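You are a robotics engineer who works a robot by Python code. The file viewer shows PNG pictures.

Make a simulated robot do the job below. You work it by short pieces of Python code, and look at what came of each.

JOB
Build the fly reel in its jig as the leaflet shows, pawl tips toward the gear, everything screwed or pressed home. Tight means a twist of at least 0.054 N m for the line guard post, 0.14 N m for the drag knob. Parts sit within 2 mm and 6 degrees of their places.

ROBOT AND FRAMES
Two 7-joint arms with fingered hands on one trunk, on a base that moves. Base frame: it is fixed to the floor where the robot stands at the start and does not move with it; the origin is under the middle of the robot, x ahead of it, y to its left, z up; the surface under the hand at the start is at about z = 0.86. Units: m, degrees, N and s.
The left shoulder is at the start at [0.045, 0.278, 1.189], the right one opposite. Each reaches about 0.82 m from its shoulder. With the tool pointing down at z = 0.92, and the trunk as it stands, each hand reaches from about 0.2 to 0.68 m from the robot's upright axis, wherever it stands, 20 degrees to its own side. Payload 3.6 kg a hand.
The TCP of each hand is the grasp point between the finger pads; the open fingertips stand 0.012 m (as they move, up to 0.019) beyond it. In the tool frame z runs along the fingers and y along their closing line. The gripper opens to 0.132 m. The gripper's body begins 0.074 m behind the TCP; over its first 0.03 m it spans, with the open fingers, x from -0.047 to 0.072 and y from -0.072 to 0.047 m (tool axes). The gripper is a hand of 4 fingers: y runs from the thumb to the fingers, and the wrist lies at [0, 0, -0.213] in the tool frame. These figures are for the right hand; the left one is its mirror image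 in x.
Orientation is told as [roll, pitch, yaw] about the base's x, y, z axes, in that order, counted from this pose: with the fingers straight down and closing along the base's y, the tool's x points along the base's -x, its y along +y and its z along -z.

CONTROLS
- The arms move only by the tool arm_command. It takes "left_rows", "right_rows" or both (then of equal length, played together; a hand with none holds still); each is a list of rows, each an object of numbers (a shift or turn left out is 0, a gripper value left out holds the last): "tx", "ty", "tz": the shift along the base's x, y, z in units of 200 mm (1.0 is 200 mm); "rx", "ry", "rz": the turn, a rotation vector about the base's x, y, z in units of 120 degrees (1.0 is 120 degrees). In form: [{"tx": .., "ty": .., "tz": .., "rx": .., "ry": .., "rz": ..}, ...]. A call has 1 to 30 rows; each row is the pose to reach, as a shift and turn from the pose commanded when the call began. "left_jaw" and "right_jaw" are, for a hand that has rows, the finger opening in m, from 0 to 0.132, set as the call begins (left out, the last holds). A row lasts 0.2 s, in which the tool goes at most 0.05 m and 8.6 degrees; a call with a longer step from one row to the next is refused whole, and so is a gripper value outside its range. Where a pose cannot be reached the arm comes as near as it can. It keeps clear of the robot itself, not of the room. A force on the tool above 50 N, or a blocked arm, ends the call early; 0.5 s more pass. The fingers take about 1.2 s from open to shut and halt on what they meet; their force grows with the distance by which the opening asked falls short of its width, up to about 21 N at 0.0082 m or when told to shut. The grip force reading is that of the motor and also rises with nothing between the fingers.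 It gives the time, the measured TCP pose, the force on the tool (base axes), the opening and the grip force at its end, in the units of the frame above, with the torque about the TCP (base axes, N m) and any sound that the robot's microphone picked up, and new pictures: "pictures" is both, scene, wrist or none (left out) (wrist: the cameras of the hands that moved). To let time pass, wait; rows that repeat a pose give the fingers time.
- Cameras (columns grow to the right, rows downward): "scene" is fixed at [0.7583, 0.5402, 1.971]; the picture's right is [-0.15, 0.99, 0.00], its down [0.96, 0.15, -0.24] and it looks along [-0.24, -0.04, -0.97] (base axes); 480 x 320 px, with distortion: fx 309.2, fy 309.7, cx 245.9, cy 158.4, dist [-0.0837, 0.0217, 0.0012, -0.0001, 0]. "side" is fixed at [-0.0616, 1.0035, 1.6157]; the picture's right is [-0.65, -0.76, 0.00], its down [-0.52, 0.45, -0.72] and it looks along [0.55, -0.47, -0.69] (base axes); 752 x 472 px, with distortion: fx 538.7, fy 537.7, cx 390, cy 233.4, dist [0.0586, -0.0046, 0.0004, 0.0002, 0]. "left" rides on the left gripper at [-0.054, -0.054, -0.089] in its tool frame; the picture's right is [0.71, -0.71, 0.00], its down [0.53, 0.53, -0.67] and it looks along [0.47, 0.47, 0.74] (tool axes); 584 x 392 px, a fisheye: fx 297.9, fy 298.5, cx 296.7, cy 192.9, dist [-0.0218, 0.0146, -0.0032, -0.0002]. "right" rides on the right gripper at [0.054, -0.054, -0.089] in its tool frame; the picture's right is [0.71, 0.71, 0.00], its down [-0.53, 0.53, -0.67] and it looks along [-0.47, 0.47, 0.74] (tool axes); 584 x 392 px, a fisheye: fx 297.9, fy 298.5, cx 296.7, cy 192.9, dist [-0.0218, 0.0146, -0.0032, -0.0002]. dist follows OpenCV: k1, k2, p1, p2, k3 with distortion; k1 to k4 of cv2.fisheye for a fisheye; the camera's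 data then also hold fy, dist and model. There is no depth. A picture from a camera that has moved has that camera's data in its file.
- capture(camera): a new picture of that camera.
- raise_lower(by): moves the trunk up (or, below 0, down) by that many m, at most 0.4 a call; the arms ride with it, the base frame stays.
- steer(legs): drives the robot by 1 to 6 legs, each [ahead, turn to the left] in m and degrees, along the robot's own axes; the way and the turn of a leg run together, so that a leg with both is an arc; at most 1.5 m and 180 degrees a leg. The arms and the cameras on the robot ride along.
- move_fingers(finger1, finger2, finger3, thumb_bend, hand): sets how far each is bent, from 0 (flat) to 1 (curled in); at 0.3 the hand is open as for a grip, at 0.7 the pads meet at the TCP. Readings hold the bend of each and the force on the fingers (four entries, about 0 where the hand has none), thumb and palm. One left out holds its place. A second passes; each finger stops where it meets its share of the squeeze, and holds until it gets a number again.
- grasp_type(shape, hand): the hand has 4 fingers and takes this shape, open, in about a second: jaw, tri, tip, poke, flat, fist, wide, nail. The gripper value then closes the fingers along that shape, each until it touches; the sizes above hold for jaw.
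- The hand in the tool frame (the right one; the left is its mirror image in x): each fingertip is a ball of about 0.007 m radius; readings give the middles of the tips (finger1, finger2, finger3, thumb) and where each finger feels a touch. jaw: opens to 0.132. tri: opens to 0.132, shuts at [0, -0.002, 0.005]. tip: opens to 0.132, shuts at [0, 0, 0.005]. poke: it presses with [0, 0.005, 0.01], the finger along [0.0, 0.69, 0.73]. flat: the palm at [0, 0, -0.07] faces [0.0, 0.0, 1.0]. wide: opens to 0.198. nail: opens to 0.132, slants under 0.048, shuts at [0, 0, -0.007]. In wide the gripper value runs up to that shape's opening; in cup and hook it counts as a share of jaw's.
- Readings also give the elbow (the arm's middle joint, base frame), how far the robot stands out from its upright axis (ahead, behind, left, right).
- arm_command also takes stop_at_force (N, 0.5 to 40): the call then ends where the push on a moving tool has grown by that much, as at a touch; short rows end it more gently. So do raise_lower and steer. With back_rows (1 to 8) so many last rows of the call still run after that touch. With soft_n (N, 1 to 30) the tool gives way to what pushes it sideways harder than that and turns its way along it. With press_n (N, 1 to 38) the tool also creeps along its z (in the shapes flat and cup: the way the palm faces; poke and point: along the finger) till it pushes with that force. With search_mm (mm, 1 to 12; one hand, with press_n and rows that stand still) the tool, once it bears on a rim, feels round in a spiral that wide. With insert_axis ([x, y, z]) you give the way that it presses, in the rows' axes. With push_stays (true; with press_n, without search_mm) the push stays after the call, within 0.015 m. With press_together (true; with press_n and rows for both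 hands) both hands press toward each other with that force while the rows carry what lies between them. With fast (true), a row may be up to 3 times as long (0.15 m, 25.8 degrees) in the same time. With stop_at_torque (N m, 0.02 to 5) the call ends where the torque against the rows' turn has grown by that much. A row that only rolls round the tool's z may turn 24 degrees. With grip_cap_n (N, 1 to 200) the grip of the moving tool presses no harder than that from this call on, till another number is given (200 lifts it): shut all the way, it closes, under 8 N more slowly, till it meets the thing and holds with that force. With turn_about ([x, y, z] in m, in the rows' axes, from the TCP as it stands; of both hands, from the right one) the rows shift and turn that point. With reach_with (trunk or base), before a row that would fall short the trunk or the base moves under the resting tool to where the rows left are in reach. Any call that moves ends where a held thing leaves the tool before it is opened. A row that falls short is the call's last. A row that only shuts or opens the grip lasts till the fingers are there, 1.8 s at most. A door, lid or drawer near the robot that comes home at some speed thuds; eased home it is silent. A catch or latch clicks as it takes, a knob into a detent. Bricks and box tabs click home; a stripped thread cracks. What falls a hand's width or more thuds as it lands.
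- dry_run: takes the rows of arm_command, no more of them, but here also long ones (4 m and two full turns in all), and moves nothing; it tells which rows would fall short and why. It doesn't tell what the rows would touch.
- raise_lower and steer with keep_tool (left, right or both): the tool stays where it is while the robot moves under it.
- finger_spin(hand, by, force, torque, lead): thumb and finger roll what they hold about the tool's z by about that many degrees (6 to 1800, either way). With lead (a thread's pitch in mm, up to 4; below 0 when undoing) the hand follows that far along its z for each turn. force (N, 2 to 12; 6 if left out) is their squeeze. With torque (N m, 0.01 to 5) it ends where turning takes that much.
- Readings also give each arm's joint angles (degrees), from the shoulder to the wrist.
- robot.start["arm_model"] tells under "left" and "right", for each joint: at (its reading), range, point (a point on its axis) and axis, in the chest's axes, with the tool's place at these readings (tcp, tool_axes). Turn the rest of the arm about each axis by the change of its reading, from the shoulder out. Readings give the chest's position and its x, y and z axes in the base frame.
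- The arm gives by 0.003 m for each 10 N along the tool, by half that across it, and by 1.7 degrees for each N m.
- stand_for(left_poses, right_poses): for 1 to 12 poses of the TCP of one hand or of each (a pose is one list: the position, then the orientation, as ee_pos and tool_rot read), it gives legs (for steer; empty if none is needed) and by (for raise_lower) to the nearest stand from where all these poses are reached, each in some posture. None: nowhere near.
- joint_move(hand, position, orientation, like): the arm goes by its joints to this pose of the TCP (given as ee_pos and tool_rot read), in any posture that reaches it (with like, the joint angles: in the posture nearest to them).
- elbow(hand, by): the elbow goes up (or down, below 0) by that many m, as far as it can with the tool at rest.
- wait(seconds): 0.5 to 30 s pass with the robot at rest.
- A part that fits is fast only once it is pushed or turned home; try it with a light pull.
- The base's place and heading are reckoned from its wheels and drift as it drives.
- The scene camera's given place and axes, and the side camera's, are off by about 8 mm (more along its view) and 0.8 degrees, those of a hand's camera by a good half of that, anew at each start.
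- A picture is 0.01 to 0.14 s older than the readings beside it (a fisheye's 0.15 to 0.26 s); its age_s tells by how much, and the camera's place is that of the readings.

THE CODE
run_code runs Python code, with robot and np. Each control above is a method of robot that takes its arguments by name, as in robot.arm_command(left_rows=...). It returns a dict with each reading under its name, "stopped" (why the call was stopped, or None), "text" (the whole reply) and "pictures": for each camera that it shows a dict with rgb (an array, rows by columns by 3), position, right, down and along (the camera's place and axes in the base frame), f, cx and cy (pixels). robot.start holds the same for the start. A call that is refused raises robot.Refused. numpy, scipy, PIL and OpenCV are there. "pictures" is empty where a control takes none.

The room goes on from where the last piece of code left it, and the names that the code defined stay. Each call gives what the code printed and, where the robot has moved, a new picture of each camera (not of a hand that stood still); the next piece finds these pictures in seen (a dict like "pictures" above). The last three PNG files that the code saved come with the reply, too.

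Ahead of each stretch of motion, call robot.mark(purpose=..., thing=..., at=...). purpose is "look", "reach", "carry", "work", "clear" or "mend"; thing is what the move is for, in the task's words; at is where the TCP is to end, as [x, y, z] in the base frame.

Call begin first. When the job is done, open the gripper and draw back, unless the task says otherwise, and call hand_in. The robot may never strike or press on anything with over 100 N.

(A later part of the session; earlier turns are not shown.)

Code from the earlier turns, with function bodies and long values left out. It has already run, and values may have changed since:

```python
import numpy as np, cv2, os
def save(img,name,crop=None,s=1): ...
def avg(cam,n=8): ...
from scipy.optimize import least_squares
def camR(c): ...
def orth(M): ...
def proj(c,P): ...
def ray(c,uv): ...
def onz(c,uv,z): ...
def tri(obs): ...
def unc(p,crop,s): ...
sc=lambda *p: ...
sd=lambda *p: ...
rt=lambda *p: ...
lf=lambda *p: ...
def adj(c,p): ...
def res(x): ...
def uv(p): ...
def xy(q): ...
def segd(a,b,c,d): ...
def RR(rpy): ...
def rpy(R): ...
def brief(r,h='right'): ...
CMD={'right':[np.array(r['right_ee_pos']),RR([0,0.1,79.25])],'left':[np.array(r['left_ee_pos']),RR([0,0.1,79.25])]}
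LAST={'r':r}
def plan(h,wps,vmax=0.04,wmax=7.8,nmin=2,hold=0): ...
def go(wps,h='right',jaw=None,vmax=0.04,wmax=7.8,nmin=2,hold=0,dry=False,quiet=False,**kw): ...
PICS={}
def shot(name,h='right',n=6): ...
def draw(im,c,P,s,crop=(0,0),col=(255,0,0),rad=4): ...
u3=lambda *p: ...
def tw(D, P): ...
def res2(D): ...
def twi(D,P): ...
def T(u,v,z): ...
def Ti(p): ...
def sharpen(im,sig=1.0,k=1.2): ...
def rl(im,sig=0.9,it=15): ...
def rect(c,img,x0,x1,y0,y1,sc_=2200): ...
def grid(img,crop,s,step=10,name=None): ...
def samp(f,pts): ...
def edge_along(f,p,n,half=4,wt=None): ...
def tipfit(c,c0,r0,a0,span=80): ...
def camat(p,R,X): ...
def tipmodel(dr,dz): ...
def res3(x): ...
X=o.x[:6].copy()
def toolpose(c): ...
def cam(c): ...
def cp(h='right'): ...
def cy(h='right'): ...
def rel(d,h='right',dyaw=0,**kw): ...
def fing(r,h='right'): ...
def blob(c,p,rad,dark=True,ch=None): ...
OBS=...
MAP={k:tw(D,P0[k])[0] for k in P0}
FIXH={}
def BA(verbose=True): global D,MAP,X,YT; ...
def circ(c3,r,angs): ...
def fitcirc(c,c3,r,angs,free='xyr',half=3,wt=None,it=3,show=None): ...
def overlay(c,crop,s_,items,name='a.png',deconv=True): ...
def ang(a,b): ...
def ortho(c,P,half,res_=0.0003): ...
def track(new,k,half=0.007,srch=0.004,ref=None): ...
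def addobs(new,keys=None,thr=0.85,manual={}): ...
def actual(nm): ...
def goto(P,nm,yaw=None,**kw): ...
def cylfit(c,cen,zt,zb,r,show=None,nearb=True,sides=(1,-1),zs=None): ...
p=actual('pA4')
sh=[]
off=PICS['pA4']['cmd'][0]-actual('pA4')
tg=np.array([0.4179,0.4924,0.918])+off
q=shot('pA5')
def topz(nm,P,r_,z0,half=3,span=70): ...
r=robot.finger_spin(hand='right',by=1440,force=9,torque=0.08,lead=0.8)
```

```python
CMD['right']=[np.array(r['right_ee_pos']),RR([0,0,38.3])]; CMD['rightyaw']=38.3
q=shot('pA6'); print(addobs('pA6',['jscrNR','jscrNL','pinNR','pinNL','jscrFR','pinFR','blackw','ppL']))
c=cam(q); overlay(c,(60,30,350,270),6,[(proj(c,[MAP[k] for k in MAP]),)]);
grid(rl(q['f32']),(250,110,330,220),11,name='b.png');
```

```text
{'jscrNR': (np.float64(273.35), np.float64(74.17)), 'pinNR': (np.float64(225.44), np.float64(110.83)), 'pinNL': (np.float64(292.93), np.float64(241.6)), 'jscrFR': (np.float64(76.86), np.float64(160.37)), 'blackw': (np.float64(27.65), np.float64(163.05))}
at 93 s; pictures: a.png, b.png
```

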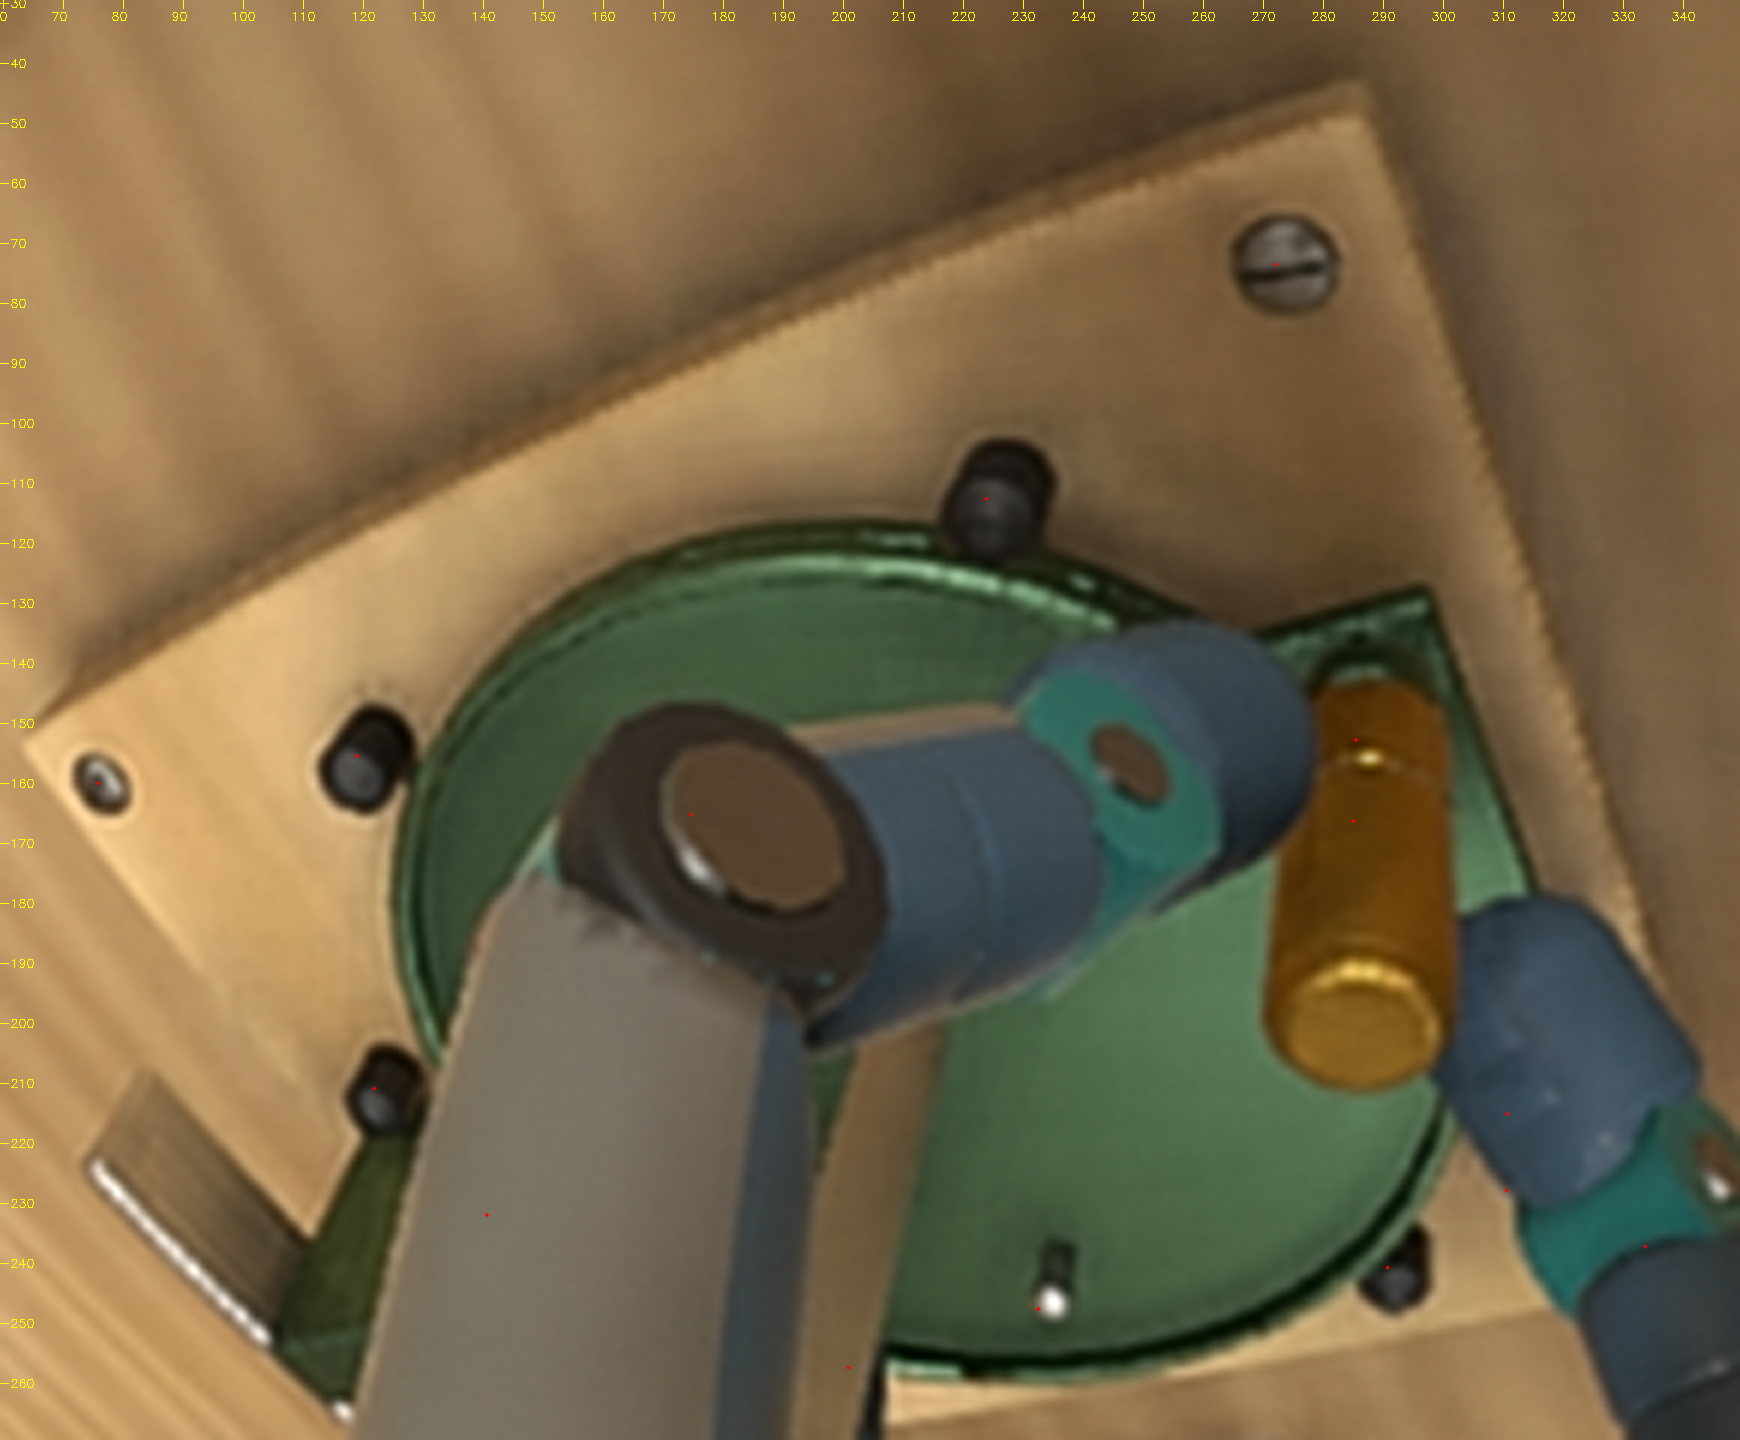

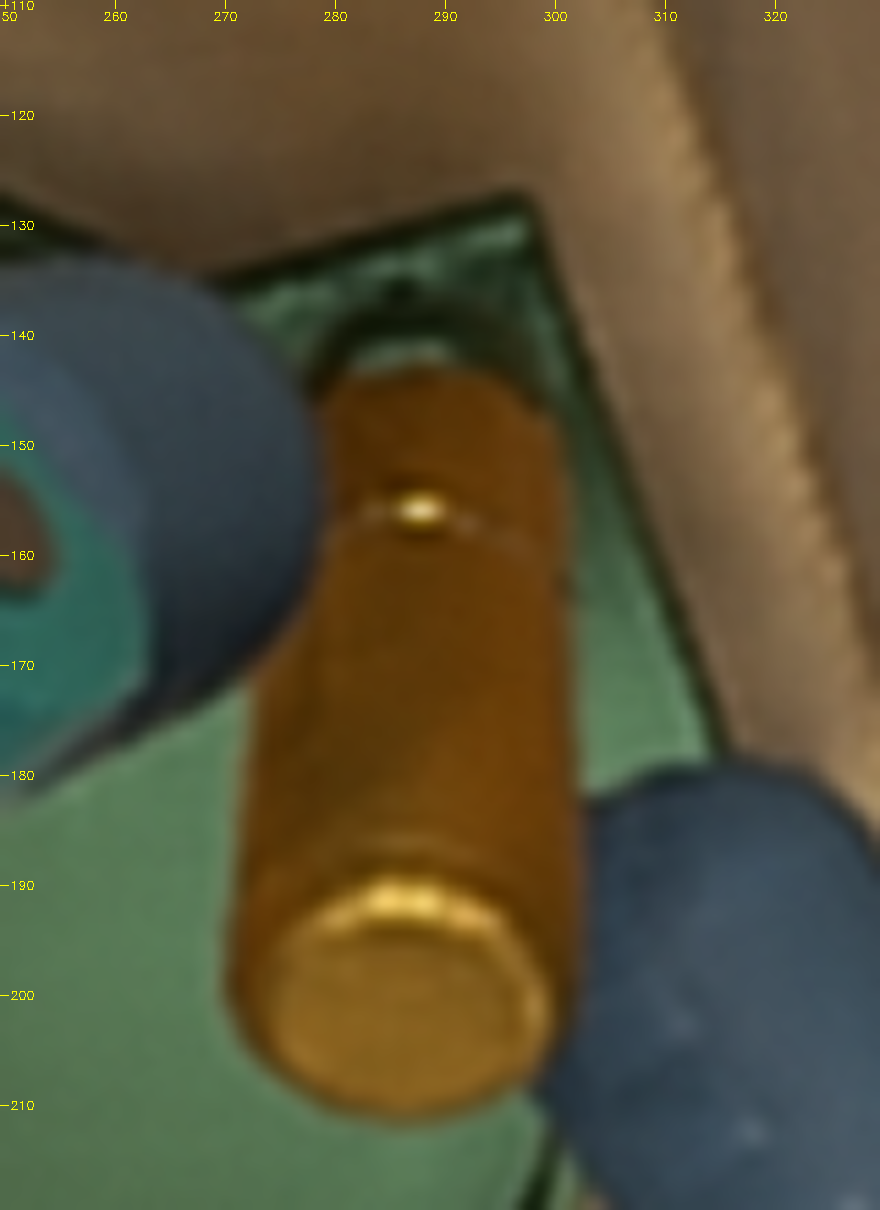

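```python
OBS['pA6']={'jscrNR':(273.5,73.6),'pinNR':(226,112.7),'pinFR':(120.5,156.0),'jscrFR':(76.4,160.2),'pinS1':(123.5,211.2),'blackw':(27.65,163.05)}
BA()
for nm in ['pA5','pA6']:
    c=cam(nm); print(nm,actual(nm))
    cd=ang(c['position'],MAP['bossR'])
    for lab,px,rr in {'pA5':[('top far',(289.3,209.3),0.0055),('post bottom',(291.5,141.5),-0.006),('boss top',(290.5,139),-0.006),('ring',(290.5,154.8),-0.006)],'pA6':[('top far',(286.3,211.5),0.0055),('post bottom',(287.3,142.9),-0.006),('boss top',(287,140.6),-0.006),('ring',(287.5,155.8),-0.006)]}[nm]:
        v=ray(c,px)[0]; dist=np.linalg.norm((MAP['bossR']-c['position'])[:2])+rr; print('  ',lab,c['position'][2]+v[2]*dist/np.linalg.norm(v[:2]))
c=cam('postA2'); print('on mat:')
for lab,px,rr in [('top far',(287,206),0.0055),('post bottom',(288.5,139.8),-0.006),('ring',(288,152),-0.006)]:
    v=ray(c,px)[0]; dist=np.linalg.norm((MAP['postA']-c['position'])[:2])+rr; print('  ',lab,c['position'][2]+v[2]*dist/np.linalg.norm(v[:2]))
print(MAP['bossR'],MAP['spin'])
```

```text
cost 39.5 X [ 0.0041 -0.001  -0.0004 -0.0011 -0.0015  0.0037] tm [ 0.0009 -0.0011] D [-0.0224  0.0014  0.0225]
jig1 dp [-0.31 -0.05 -0.15] [-0.06 -0.05  0.03] rms 0.26 {}
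jig2 dp [-0.08 -0.11 -0.12] [-0.03 -0.01  0.02] rms 0.16 {}
jig4 dp [ 0.45  0.76 -0.46] [ 0.01 -0.05  0.02] rms 0.24 {}
postA1 dp [-0.14  0.11 -0.29] [-0.    0.06 -0.01] rms 0.15 {}
postA2 dp [ 0.32 -0.38 -0.35] [-0.04  0.02 -0.03] rms 0.11 {}
postA3 dp [-0.01  0.34  0.1 ] [-0.02  0.02  0.02] rms 0.1 {}
pA4 dp [-0.73 -0.01  1.13] [ 0.08  0.02 -0.02] rms 0.18 {}
pA5 dp [ 0.05 -0.35  0.68] [-0.02  0.01 -0.01] rms 0.61 {'studL': [1.1, -0.1]}
pA6 dp [ 0.32 -0.09  0.17] [-0.01 -0.01 -0.08] rms 0.19 {}
pA5 [0.4183 0.4921 0.9078]
   top far 0.9150126483736062
   post bottom 0.8846910471403968
   boss top 0.8826174076454787
   ring 0.8949838363145058
pA6 [0.4164 0.4921 0.9045]
   top far 0.9118099777214229
   post bottom 0.8808431454287506
   boss top 0.8789311613342188
   ring 0.8908164300904831
on mat:
   top far 0.8990726013161191
   post bottom 0.8684888384683476
   ring 0.8782988635801983
[0.4171 0.4927 0.8799] [0.4648 0.5225 0.9405]
at 93 s; pictures: none, as the robot has not moved
```

```python
ct=camat(np.zeros(3),np.eye(3),X)
def onplane(c,px,n,d):
    v=ray(c,px)[0]; n=np.array(n,float); return c['position']+v*(d-c['position']@n)/(v@n)
print('thumb (postA3, on the post)')
for xo in (0.006,0.008):
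    print(xo,'big joint',onplane(ct,(192,173),[1,0,0],xo),'small joint',onplane(ct,(255.5,163.5),[1,0,0],xo*0.9),'base',onplane(ct,(140,335),[1,0,0],xo))
print('open thumb'); print(onplane(ct,(119.5,144.5),[1,0,0],0.007),onplane(ct,(132,77),[1,0,0],0.006),onplane(ct,(145,340),[1,0,0],0.007))
a=grid(rl(PICS['postA3']['f32']),(90,120,400,370),5,name='a.png')
```

```text
thumb (postA3, on the post)
0.006 big joint [ 0.006  -0.0386 -0.0307] small joint [ 0.0054 -0.0197 -0.0084] base [ 0.006  -0.0382 -0.0737]
0.008 big joint [ 0.008  -0.0391 -0.033 ] small joint [ 0.0072 -0.0208 -0.0112] base [ 0.008  -0.0387 -0.0742]
open thumb
[ 0.007  -0.0579 -0.038 ] [ 0.006  -0.0689 -0.0113] [ 0.007  -0.0374 -0.0745]
at 93 s; pictures: a.png
```

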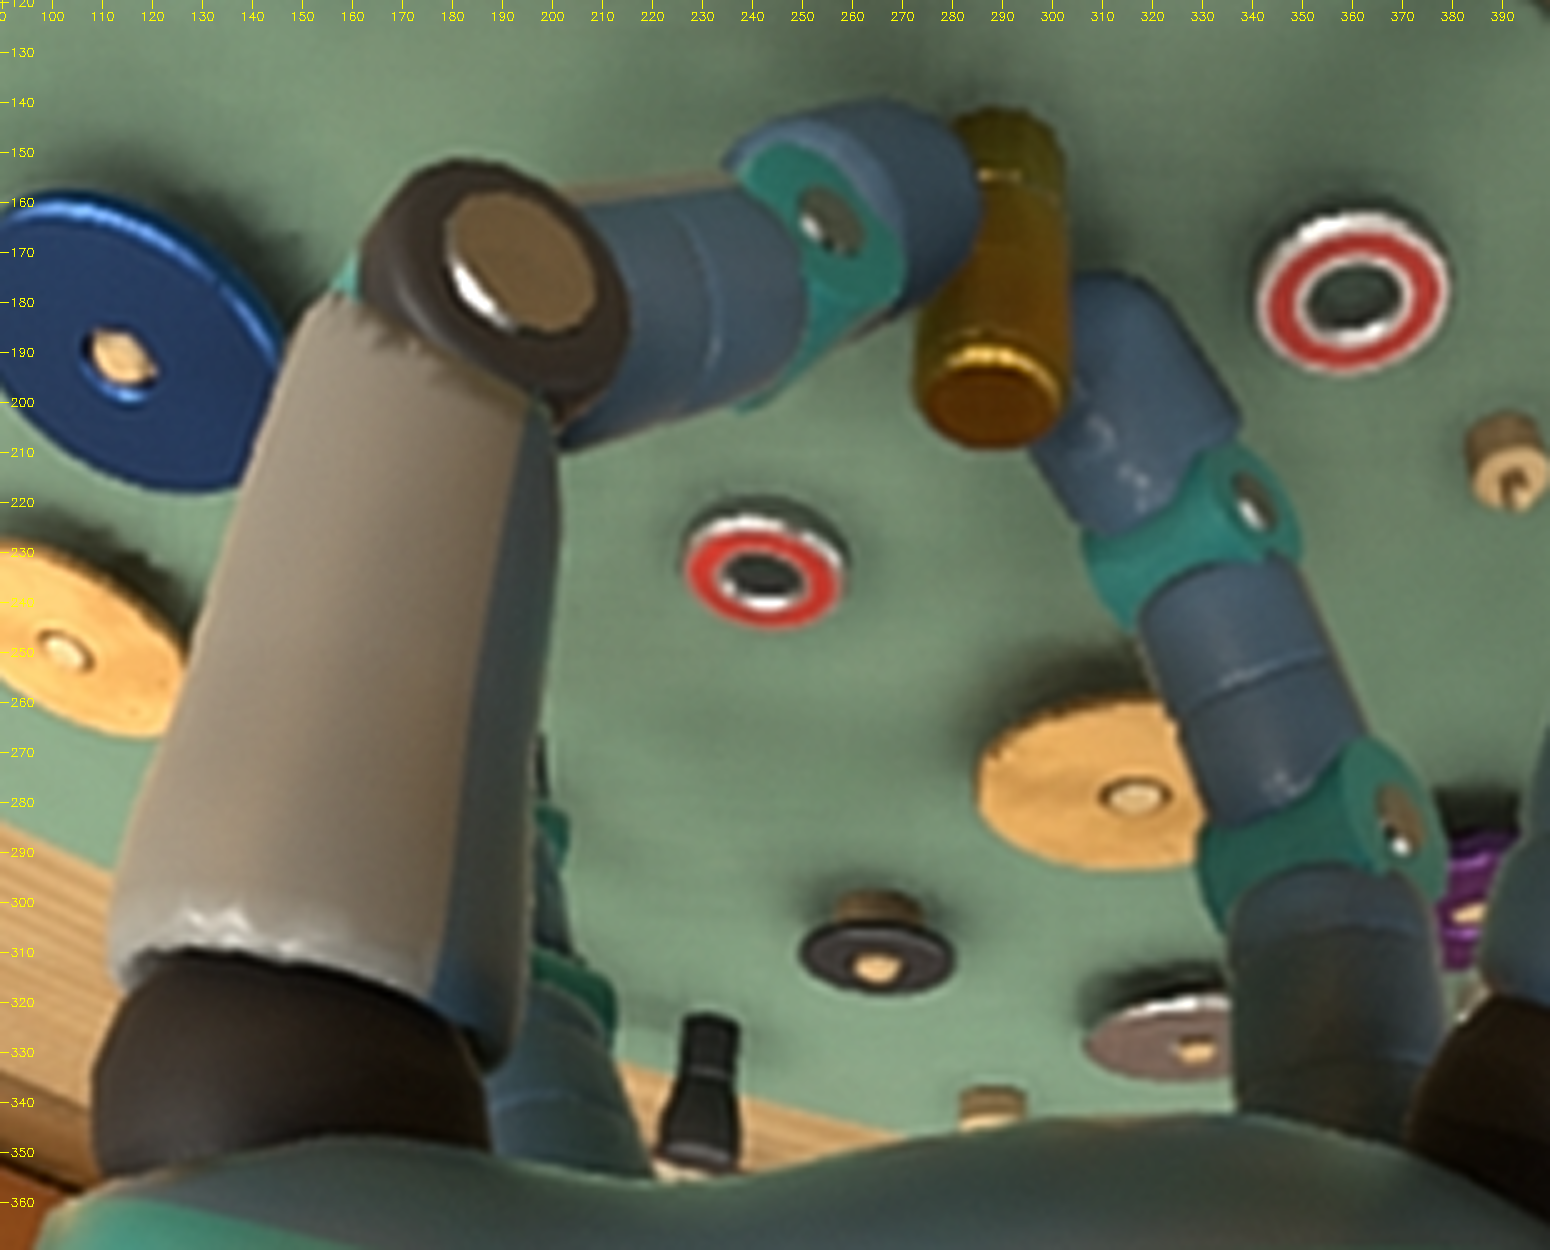

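```python
robot.mark(purpose='mend',thing='line guard post',at=[0.417,0.492,0.912])
off=PICS['pA6']['cmd'][0]-actual('pA6')
r=go([(np.array([0.4170,0.4920,0.912])+off,-10)],jaw=0.02)
r=robot.grasp_type(shape='jaw',hand='right'); LAST['r']=r; brief(r); fing(r)
q=shot('pA7'); print(addobs('pA7',['jscrNR','jscrNL','pinNR','pinNL','pinFL','pinS1','pinS2','matscrew_FL','pawlA']))
c=cam(q); overlay(c,(180,50,430,320),5,[(proj(c,[MAP[k] for k in MAP]),)]);
```

```text
95.0 | None | [0.4175, 0.4913, 0.9124] | [0.1, -0.1, -10.2] | [0.1, -0.2, 0.0] | [-0.01, 0.0, 0.0] | 0.0195 | 0.0
   meas-cmd mm [ 1.2 -1.2  1.1] elbow [0.4971, 0.2109, 1.1445] q [42.9, 45.6, -76.1, 131.9, 50.4, -90.3, 30.6]
    ["right joints allow a turn about the tool's z of: [170.0, -270.0]"]
95.9 | None | [0.4174, 0.4914, 0.9124] | [0.1, -0.1, -9.9] | [-0.8, -0.1, 0.5] | [0.0, -0.01, 0.03] | 0.1316 | 0.1
   tips [[74.6, -0.3, 4.5], [0.6, 70.9, 5.5], [-73.8, 0.1, 5.4], [0.1, -73.2, 5.7]] F [0.0, 0.1, 0.1, 0.0, 0.0, 0.1] bend [0.29, 0.31, 0.29, 0.31]
{'jscrNR': (np.float64(227.75), np.float64(101.0)), 'jscrNL': (np.float64(414.08), np.float64(175.15)), 'pinNR': (np.float64(228.83), np.float64(151.54)), 'pinNL': (np.float64(379.06), np.float64(203.79)), 'pinS1': (np.float64(242.2), np.float64(265.1)), 'pawlA': (np.float64(25.95), np.float64(158.79))}
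at 96 s; pictures: scene, right, side, a.png
```

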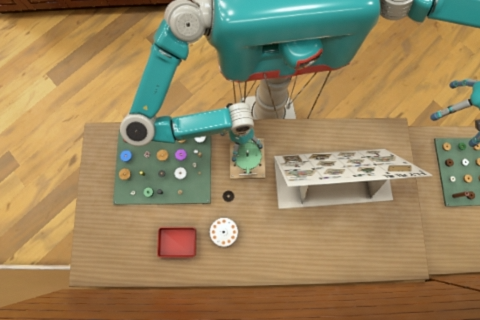

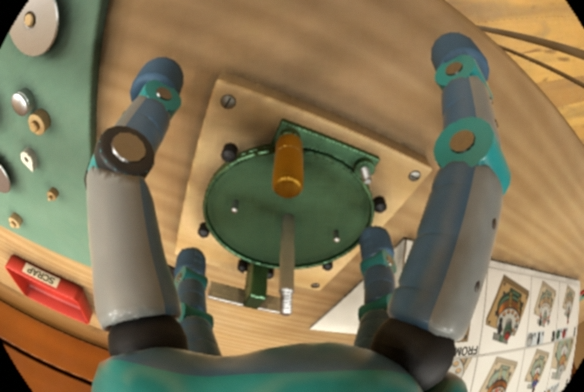

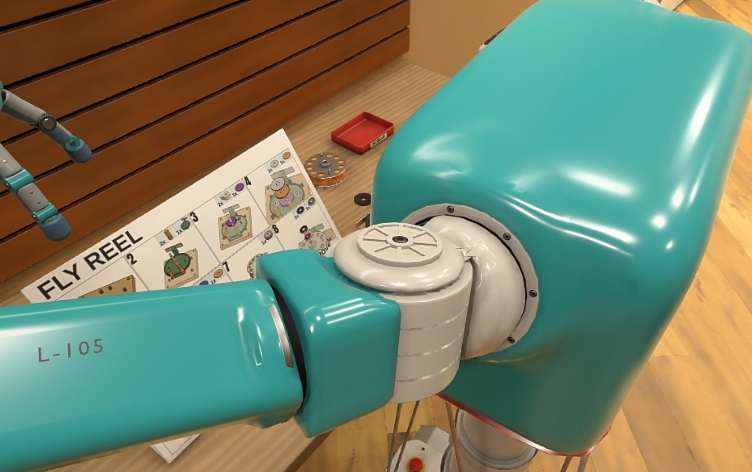

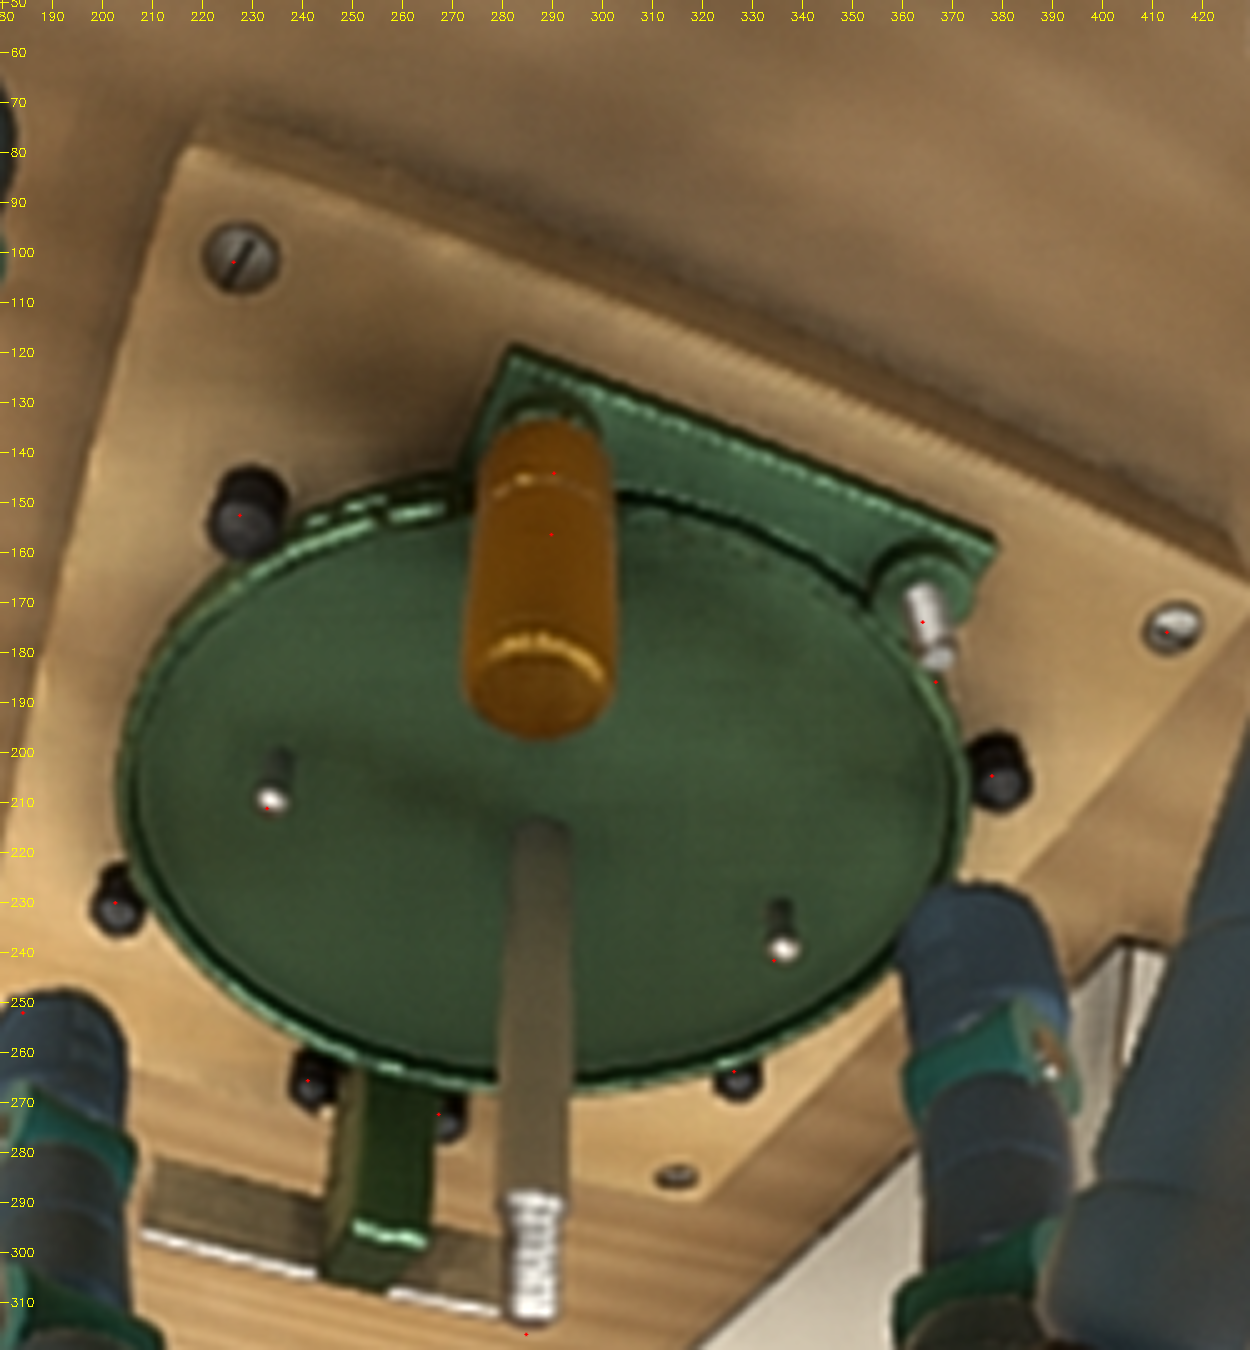

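```python
FK=['studR','studL','bossR','bossL','ppR','ppL','spin']
FO={}
for pn in OBS:
    d={k:OBS[pn].pop(k) for k in FK if k in OBS[pn]}
    if d: FO[pn]=d
for k in FK: MAP.pop(k,None); FIXH.pop(k,None)
OBS['pA7']={'jscrNR':(227.7,101.0),'jscrNL':(414.1,175.1),'pinNR':(229.2,152.0),'pinNL':(379.3,203.8),'pinFR':(203,229.5),'pawlA':(25.95,158.79),'jscrFL':(314.7,284.7)}
OBS['pA4']['jscrFL']=(282.7,276.0); MAP['jscrFL']=onz(cam('pA4'),OBS['pA4']['jscrFL'],0.873)
FO['pA7']={'ppR':(233.6,209.9),'ppL':(336.3,239.3),'spin':(286.2,313.3),'studL':(366.8,180.8),'bossL':(364,169.5)}
FO['pA4']['spinb']=(272.5,205.5); FO['pA7']['spinb']=(287.7,216.3); FO['jig4']['spinb']=(288.7,127.5)
FO.pop('pA5')
BA()
def fmodel(m): return {'studR':(-m[0],-m[1],m[2]),'studL':(-m[0],m[1],m[2]),'bossR':(-m[0],-m[1],m[3]),'bossL':(-m[0],m[1],m[3]),'ppR':(0,-m[4],m[5]),'ppL':(0,m[4],m[5]),'spin':(0,0,m[6]),'spinb':(0,0,m[7])}
def fw(fp,q3):
    c_,s_=np.cos(fp[2]),np.sin(fp[2]); return np.array([fp[0]+c_*q3[0]-s_*q3[1],fp[1]+s_*q3[0]+c_*q3[1],q3[2]])
FM=np.array([0.0515,0.021,0.8895,0.880,0.033,0.883,0.940,0.876]); FP={}
def fitframe():
    global FM
    pn=list(FO); cs={p:cam(p) for p in pn}
    def res(x):
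        M=fmodel(x[:8]); r=[]
        for i,p in enumerate(pn):
            fp=x[8+3*i:11+3*i]; r+=[proj(cs[p],fw(fp,M[k]))[0]-FO[p][k] for k in FO[p]]; r.append((fp-[0.4661,0.522,0.19])/[0.003,0.003,0.06])
        i,j=pn.index('jig4'),pn.index('pA4'); r.append((x[8+3*i:11+3*i]-x[8+3*j:11+3*j])/[1e-4,1e-4,2e-3])
        return np.concatenate(r)
    o=least_squares(res,np.r_[FM,np.tile([0.4661,0.522,0.19],len(pn))],x_scale=0.001,loss='soft_l1',f_scale=0.5); FM=o.x[:8]
    print('model',FM,'cost',round(o.cost,2))
    for i,p in enumerate(pn): FP[p]=o.x[8+3*i:11+3*i]; print(p,FP[p][:2],round(np.degrees(FP[p][2]),2))
fitframe()
PR=fw(FP['pA7'],fmodel(FM)['bossR']); print('post',PR,'tcp',actual('pA7'))
def zat(nm,px,P,rr):
    c=cam(nm); v=ray(c,px)[0]; dist=np.linalg.norm((P-c['position'])[:2])+rr; return c['position'][2]+v[2]*dist/np.linalg.norm(v[:2])
print('top',zat('pA7',(287.5,197.3),PR,0.0055),'bottom',zat('pA7',(288.7,133.3),PR,-0.006), proj(cam('pA7'),[[PR[0],PR[1],0.912]]))
print(np.mean([MAP[k] for k in ['pinNR','pinNL','pinFR','pinFL']],0))
```

```text
cost 34.6 X [ 0.0041 -0.0009 -0.0006 -0.0009 -0.0009  0.0039] tm [ 0.001  -0.0011] D [-0.0223  0.0013  0.0225]
jig1 dp [-0.37  0.04 -0.18] [-0.06 -0.05  0.03] rms 0.26 {}
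jig2 dp [-0.17 -0.03 -0.14] [-0.03 -0.01  0.03] rms 0.16 {}
jig4 dp [ 0.25  0.84 -0.29] [ 0.04 -0.03  0.04] rms 0.18 {}
postA1 dp [-0.15  0.1  -0.35] [-0.01  0.06 -0.01] rms 0.15 {}
postA2 dp [ 0.28 -0.39 -0.42] [-0.04  0.02 -0.03] rms 0.11 {}
postA3 dp [-0.05  0.34  0.03] [-0.02  0.02  0.02] rms 0.1 {}
pA4 dp [-0.89  0.11  0.93] [ 0.06  0.   -0.  ] rms 0.14 {}
pA5 dp [ 0.12 -0.3   0.46] [ 0.    0.01 -0.01] rms 0.28 {}
pA6 dp [ 0.18 -0.09  0.17] [-0.01 -0.01 -0.08] rms 0.2 {}
pA7 dp [ 0.54 -0.39  0.22] [-0.01 -0.01 -0.04] rms 0.23 {}
model [0.0529 0.021  0.89   0.8805 0.0332 0.883  0.94   0.8753] cost 2.21
jig4 [0.4651 0.5226] 10.16
pA4 [0.4651 0.5226] 10.16
pA7 [0.4641 0.5217] 11.52
post [0.4165 0.4906 0.8805] tcp [0.4173 0.4913 0.9124]
top 0.9134886245267362 bottom 0.8832340324898714 [[287.1345 184.3575]]
[0.4652 0.5217 0.876 ]
at 96 s; pictures: none, as the robot has not moved
```

```python
def roll(deg,h='right',jaw=None,step=23,dz=0,pre=0,hold=0,quiet=False,**kw):
    n=int(np.ceil(abs(deg)/step)); rows=[dict(rz=0.0)]*pre+[dict(rz=float(deg*(i+1)/n/120),tz=float(dz*(i+1)/n/0.2)) for i in range(n)]
    rows+= [rows[-1]]*hold
    a={h+'_rows':rows}
    if jaw is not None: a[h+'_jaw']=float(jaw)
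    r=robot.arm_command(**a,**kw); LAST['r']=r; y=CMD[h+'yaw']+deg
    if r['stopped']:
        ym=r[h+'_tool_rot'][2]; import re
        m=re.search(r'row (\d+)',r['stopped']); ye=CMD[h+'yaw']+deg*(int(m.group(1))-pre-0.5)/n if m else y
        y=ym+360*np.round((ye-ym)/360)
    CMD[h+'yaw']=y; CMD[h][1]=RR([0,0,y]); CMD[h][0]=CMD[h][0]+[0,0,dz]
    if not quiet:
        brief(r,h); print('   yaw',round(y,1),'q',r[h+'_joint angles'],'F',r[h+'_finger forces'],[l for l in r['text'].split('\n') if 'allow' in l or 'sound' in l or 'heard' in l])
    return r
robot.mark(purpose='work',thing='line guard post',at=[0.4165,0.4906,0.911])
r=goto([0.4166,0.4908,0.912],'pA7',jaw=0.02,hold=5); fing(r)
r=roll(180)
```

```text
99.5 | None | [0.4156, 0.4911, 0.912] | [0.1, -0.1, -9.9] | [0.0, -0.1, 1.0] | [-0.01, 0.0, 0.0] | 0.0197 | 0.0
   meas-cmd mm [-0.1 -0.9  1.1] elbow [0.4966, 0.214, 1.1439] q [42.8, 45.5, -76.3, 132.1, 50.2, -90.4, 30.7]
    ["right joints allow a turn about the tool's z of: [170.0, -270.0]"]
   tips [[17.6, -0.1, 6.0], [0.2, 17.3, 4.8], [-16.6, 0.1, 4.8], [0.4, -17.4, 5.4]] F [0.0, 0.1, 0.1, 0.0, 0.1, 0.1] bend [0.64, 0.64, 0.64, 0.64]
101.6 | None | [0.4159, 0.4915, 0.9125] | [0.2, 0.0, 169.9] | [0.6, -0.3, -0.1] | [-0.05, -0.01, -0.02] | 0.0197 | 0.0
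   yaw 170.0 q [77.7, 42.9, -112.2, 131.9, 55.7, -62.1, -127.8] F [0.0, 0.0, 0.0, 0.1, 0.1, 0.0] ["right joints allow a turn about the tool's z of: [350.0, -90.0]"]
at 102 s; pictures: scene, right, side
```

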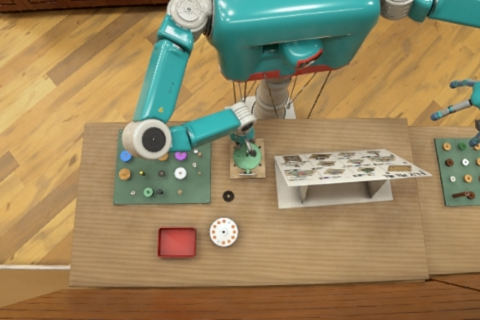

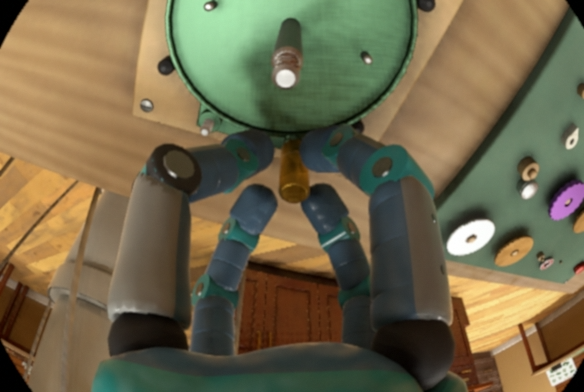

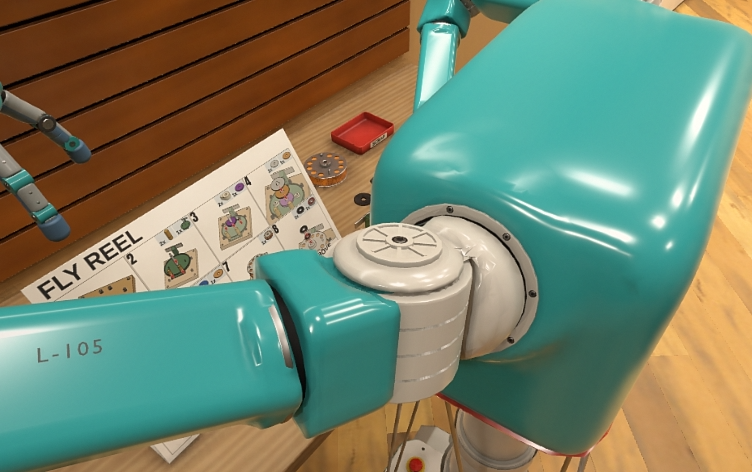

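```python
q=shot('pA8'); print(addobs('pA8',['jscrNL','pinNL','pinFR','steelA','corkA','gear','pawlA','bearA']))
c=cam(q); overlay(c,(130,0,450,220),5,[(proj(c,[MAP[k] for k in MAP]),proj(c,[fw(FP['pA7'],v) for v in fmodel(FM).values()]))]);
overlay(c,(430,100,584,290),5,[(proj(c,[MAP[k] for k in MAP]),)],name='b.png');
```

```text
{}
at 102 s; pictures: a.png, b.png
```

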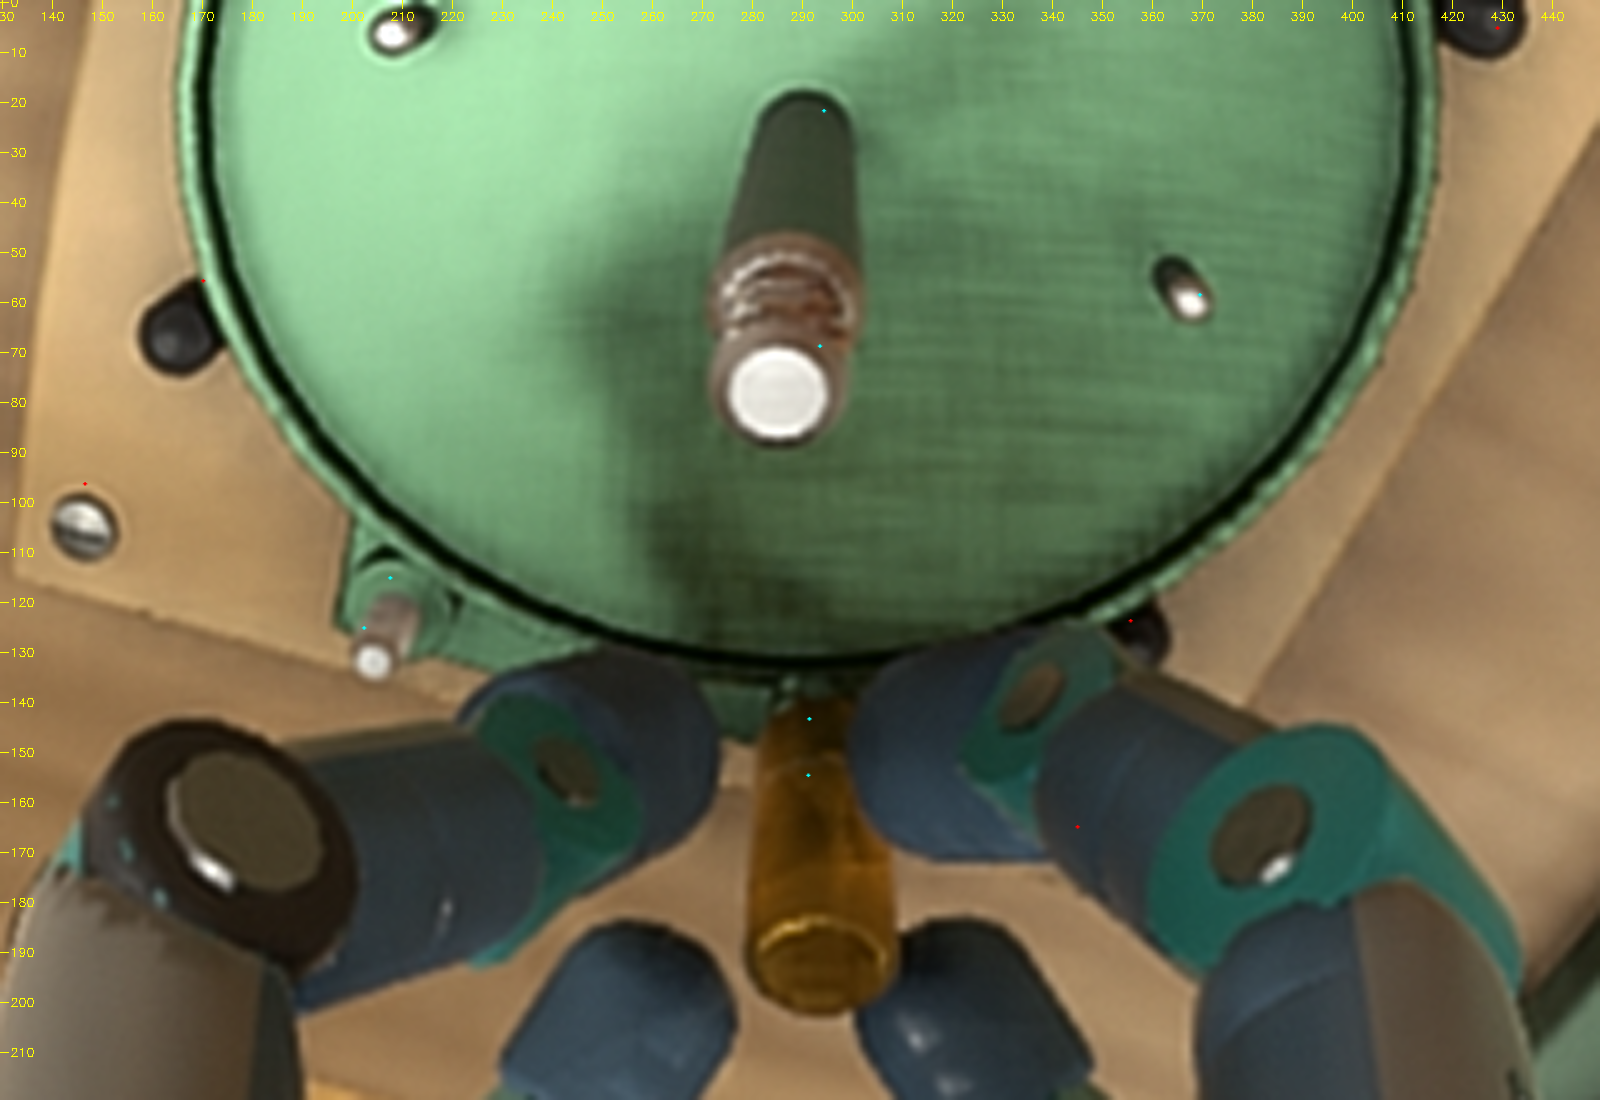

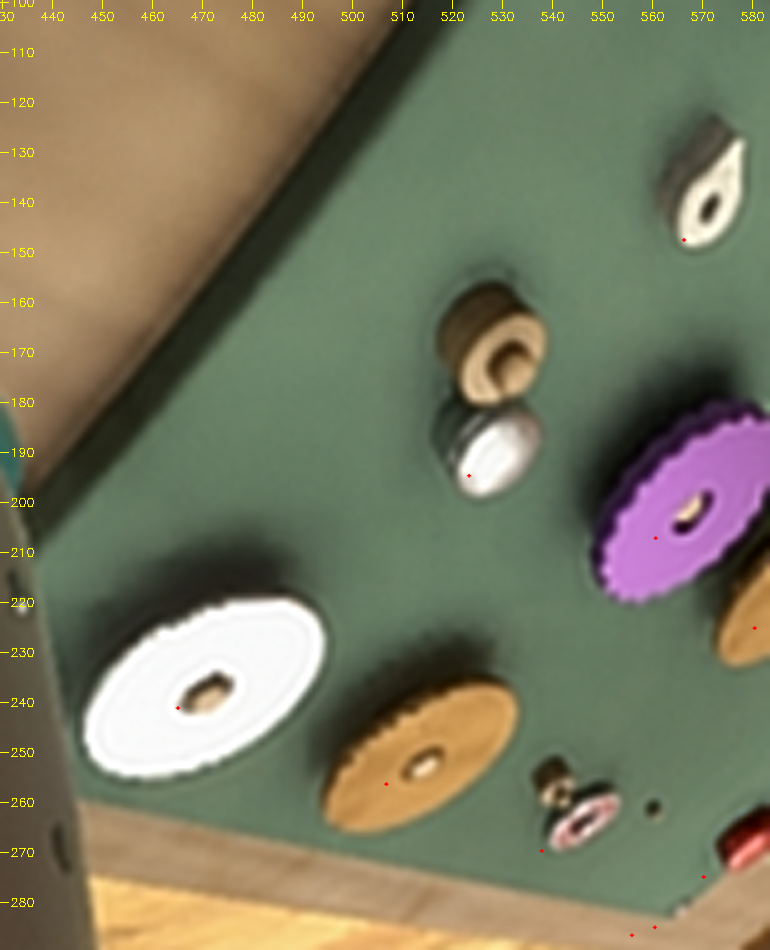

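```python
r=robot.wait(seconds=0.5); LAST['r']=r; brief(r)
q=shot('pA8'); OBS.pop('pA8',None)
c=cam(q); overlay(c,(130,0,450,220),5,[(proj(c,[MAP[k] for k in MAP]),proj(c,[fw(FP['pA7'],v) for v in fmodel(FM).values()]))]);
overlay(c,(430,100,584,290),5,[(proj(c,[MAP[k] for k in MAP]),)],name='b.png');
```

```text
102.1 | None | [0.4159, 0.4908, 0.9119] | [0.2, 0.0, 169.7] | [-0.7, -1.2, -0.1] | [0.01, 0.02, 0.02] | 0.0197 | 0.0
at 102 s; pictures: scene, side, a.png, b.png
```

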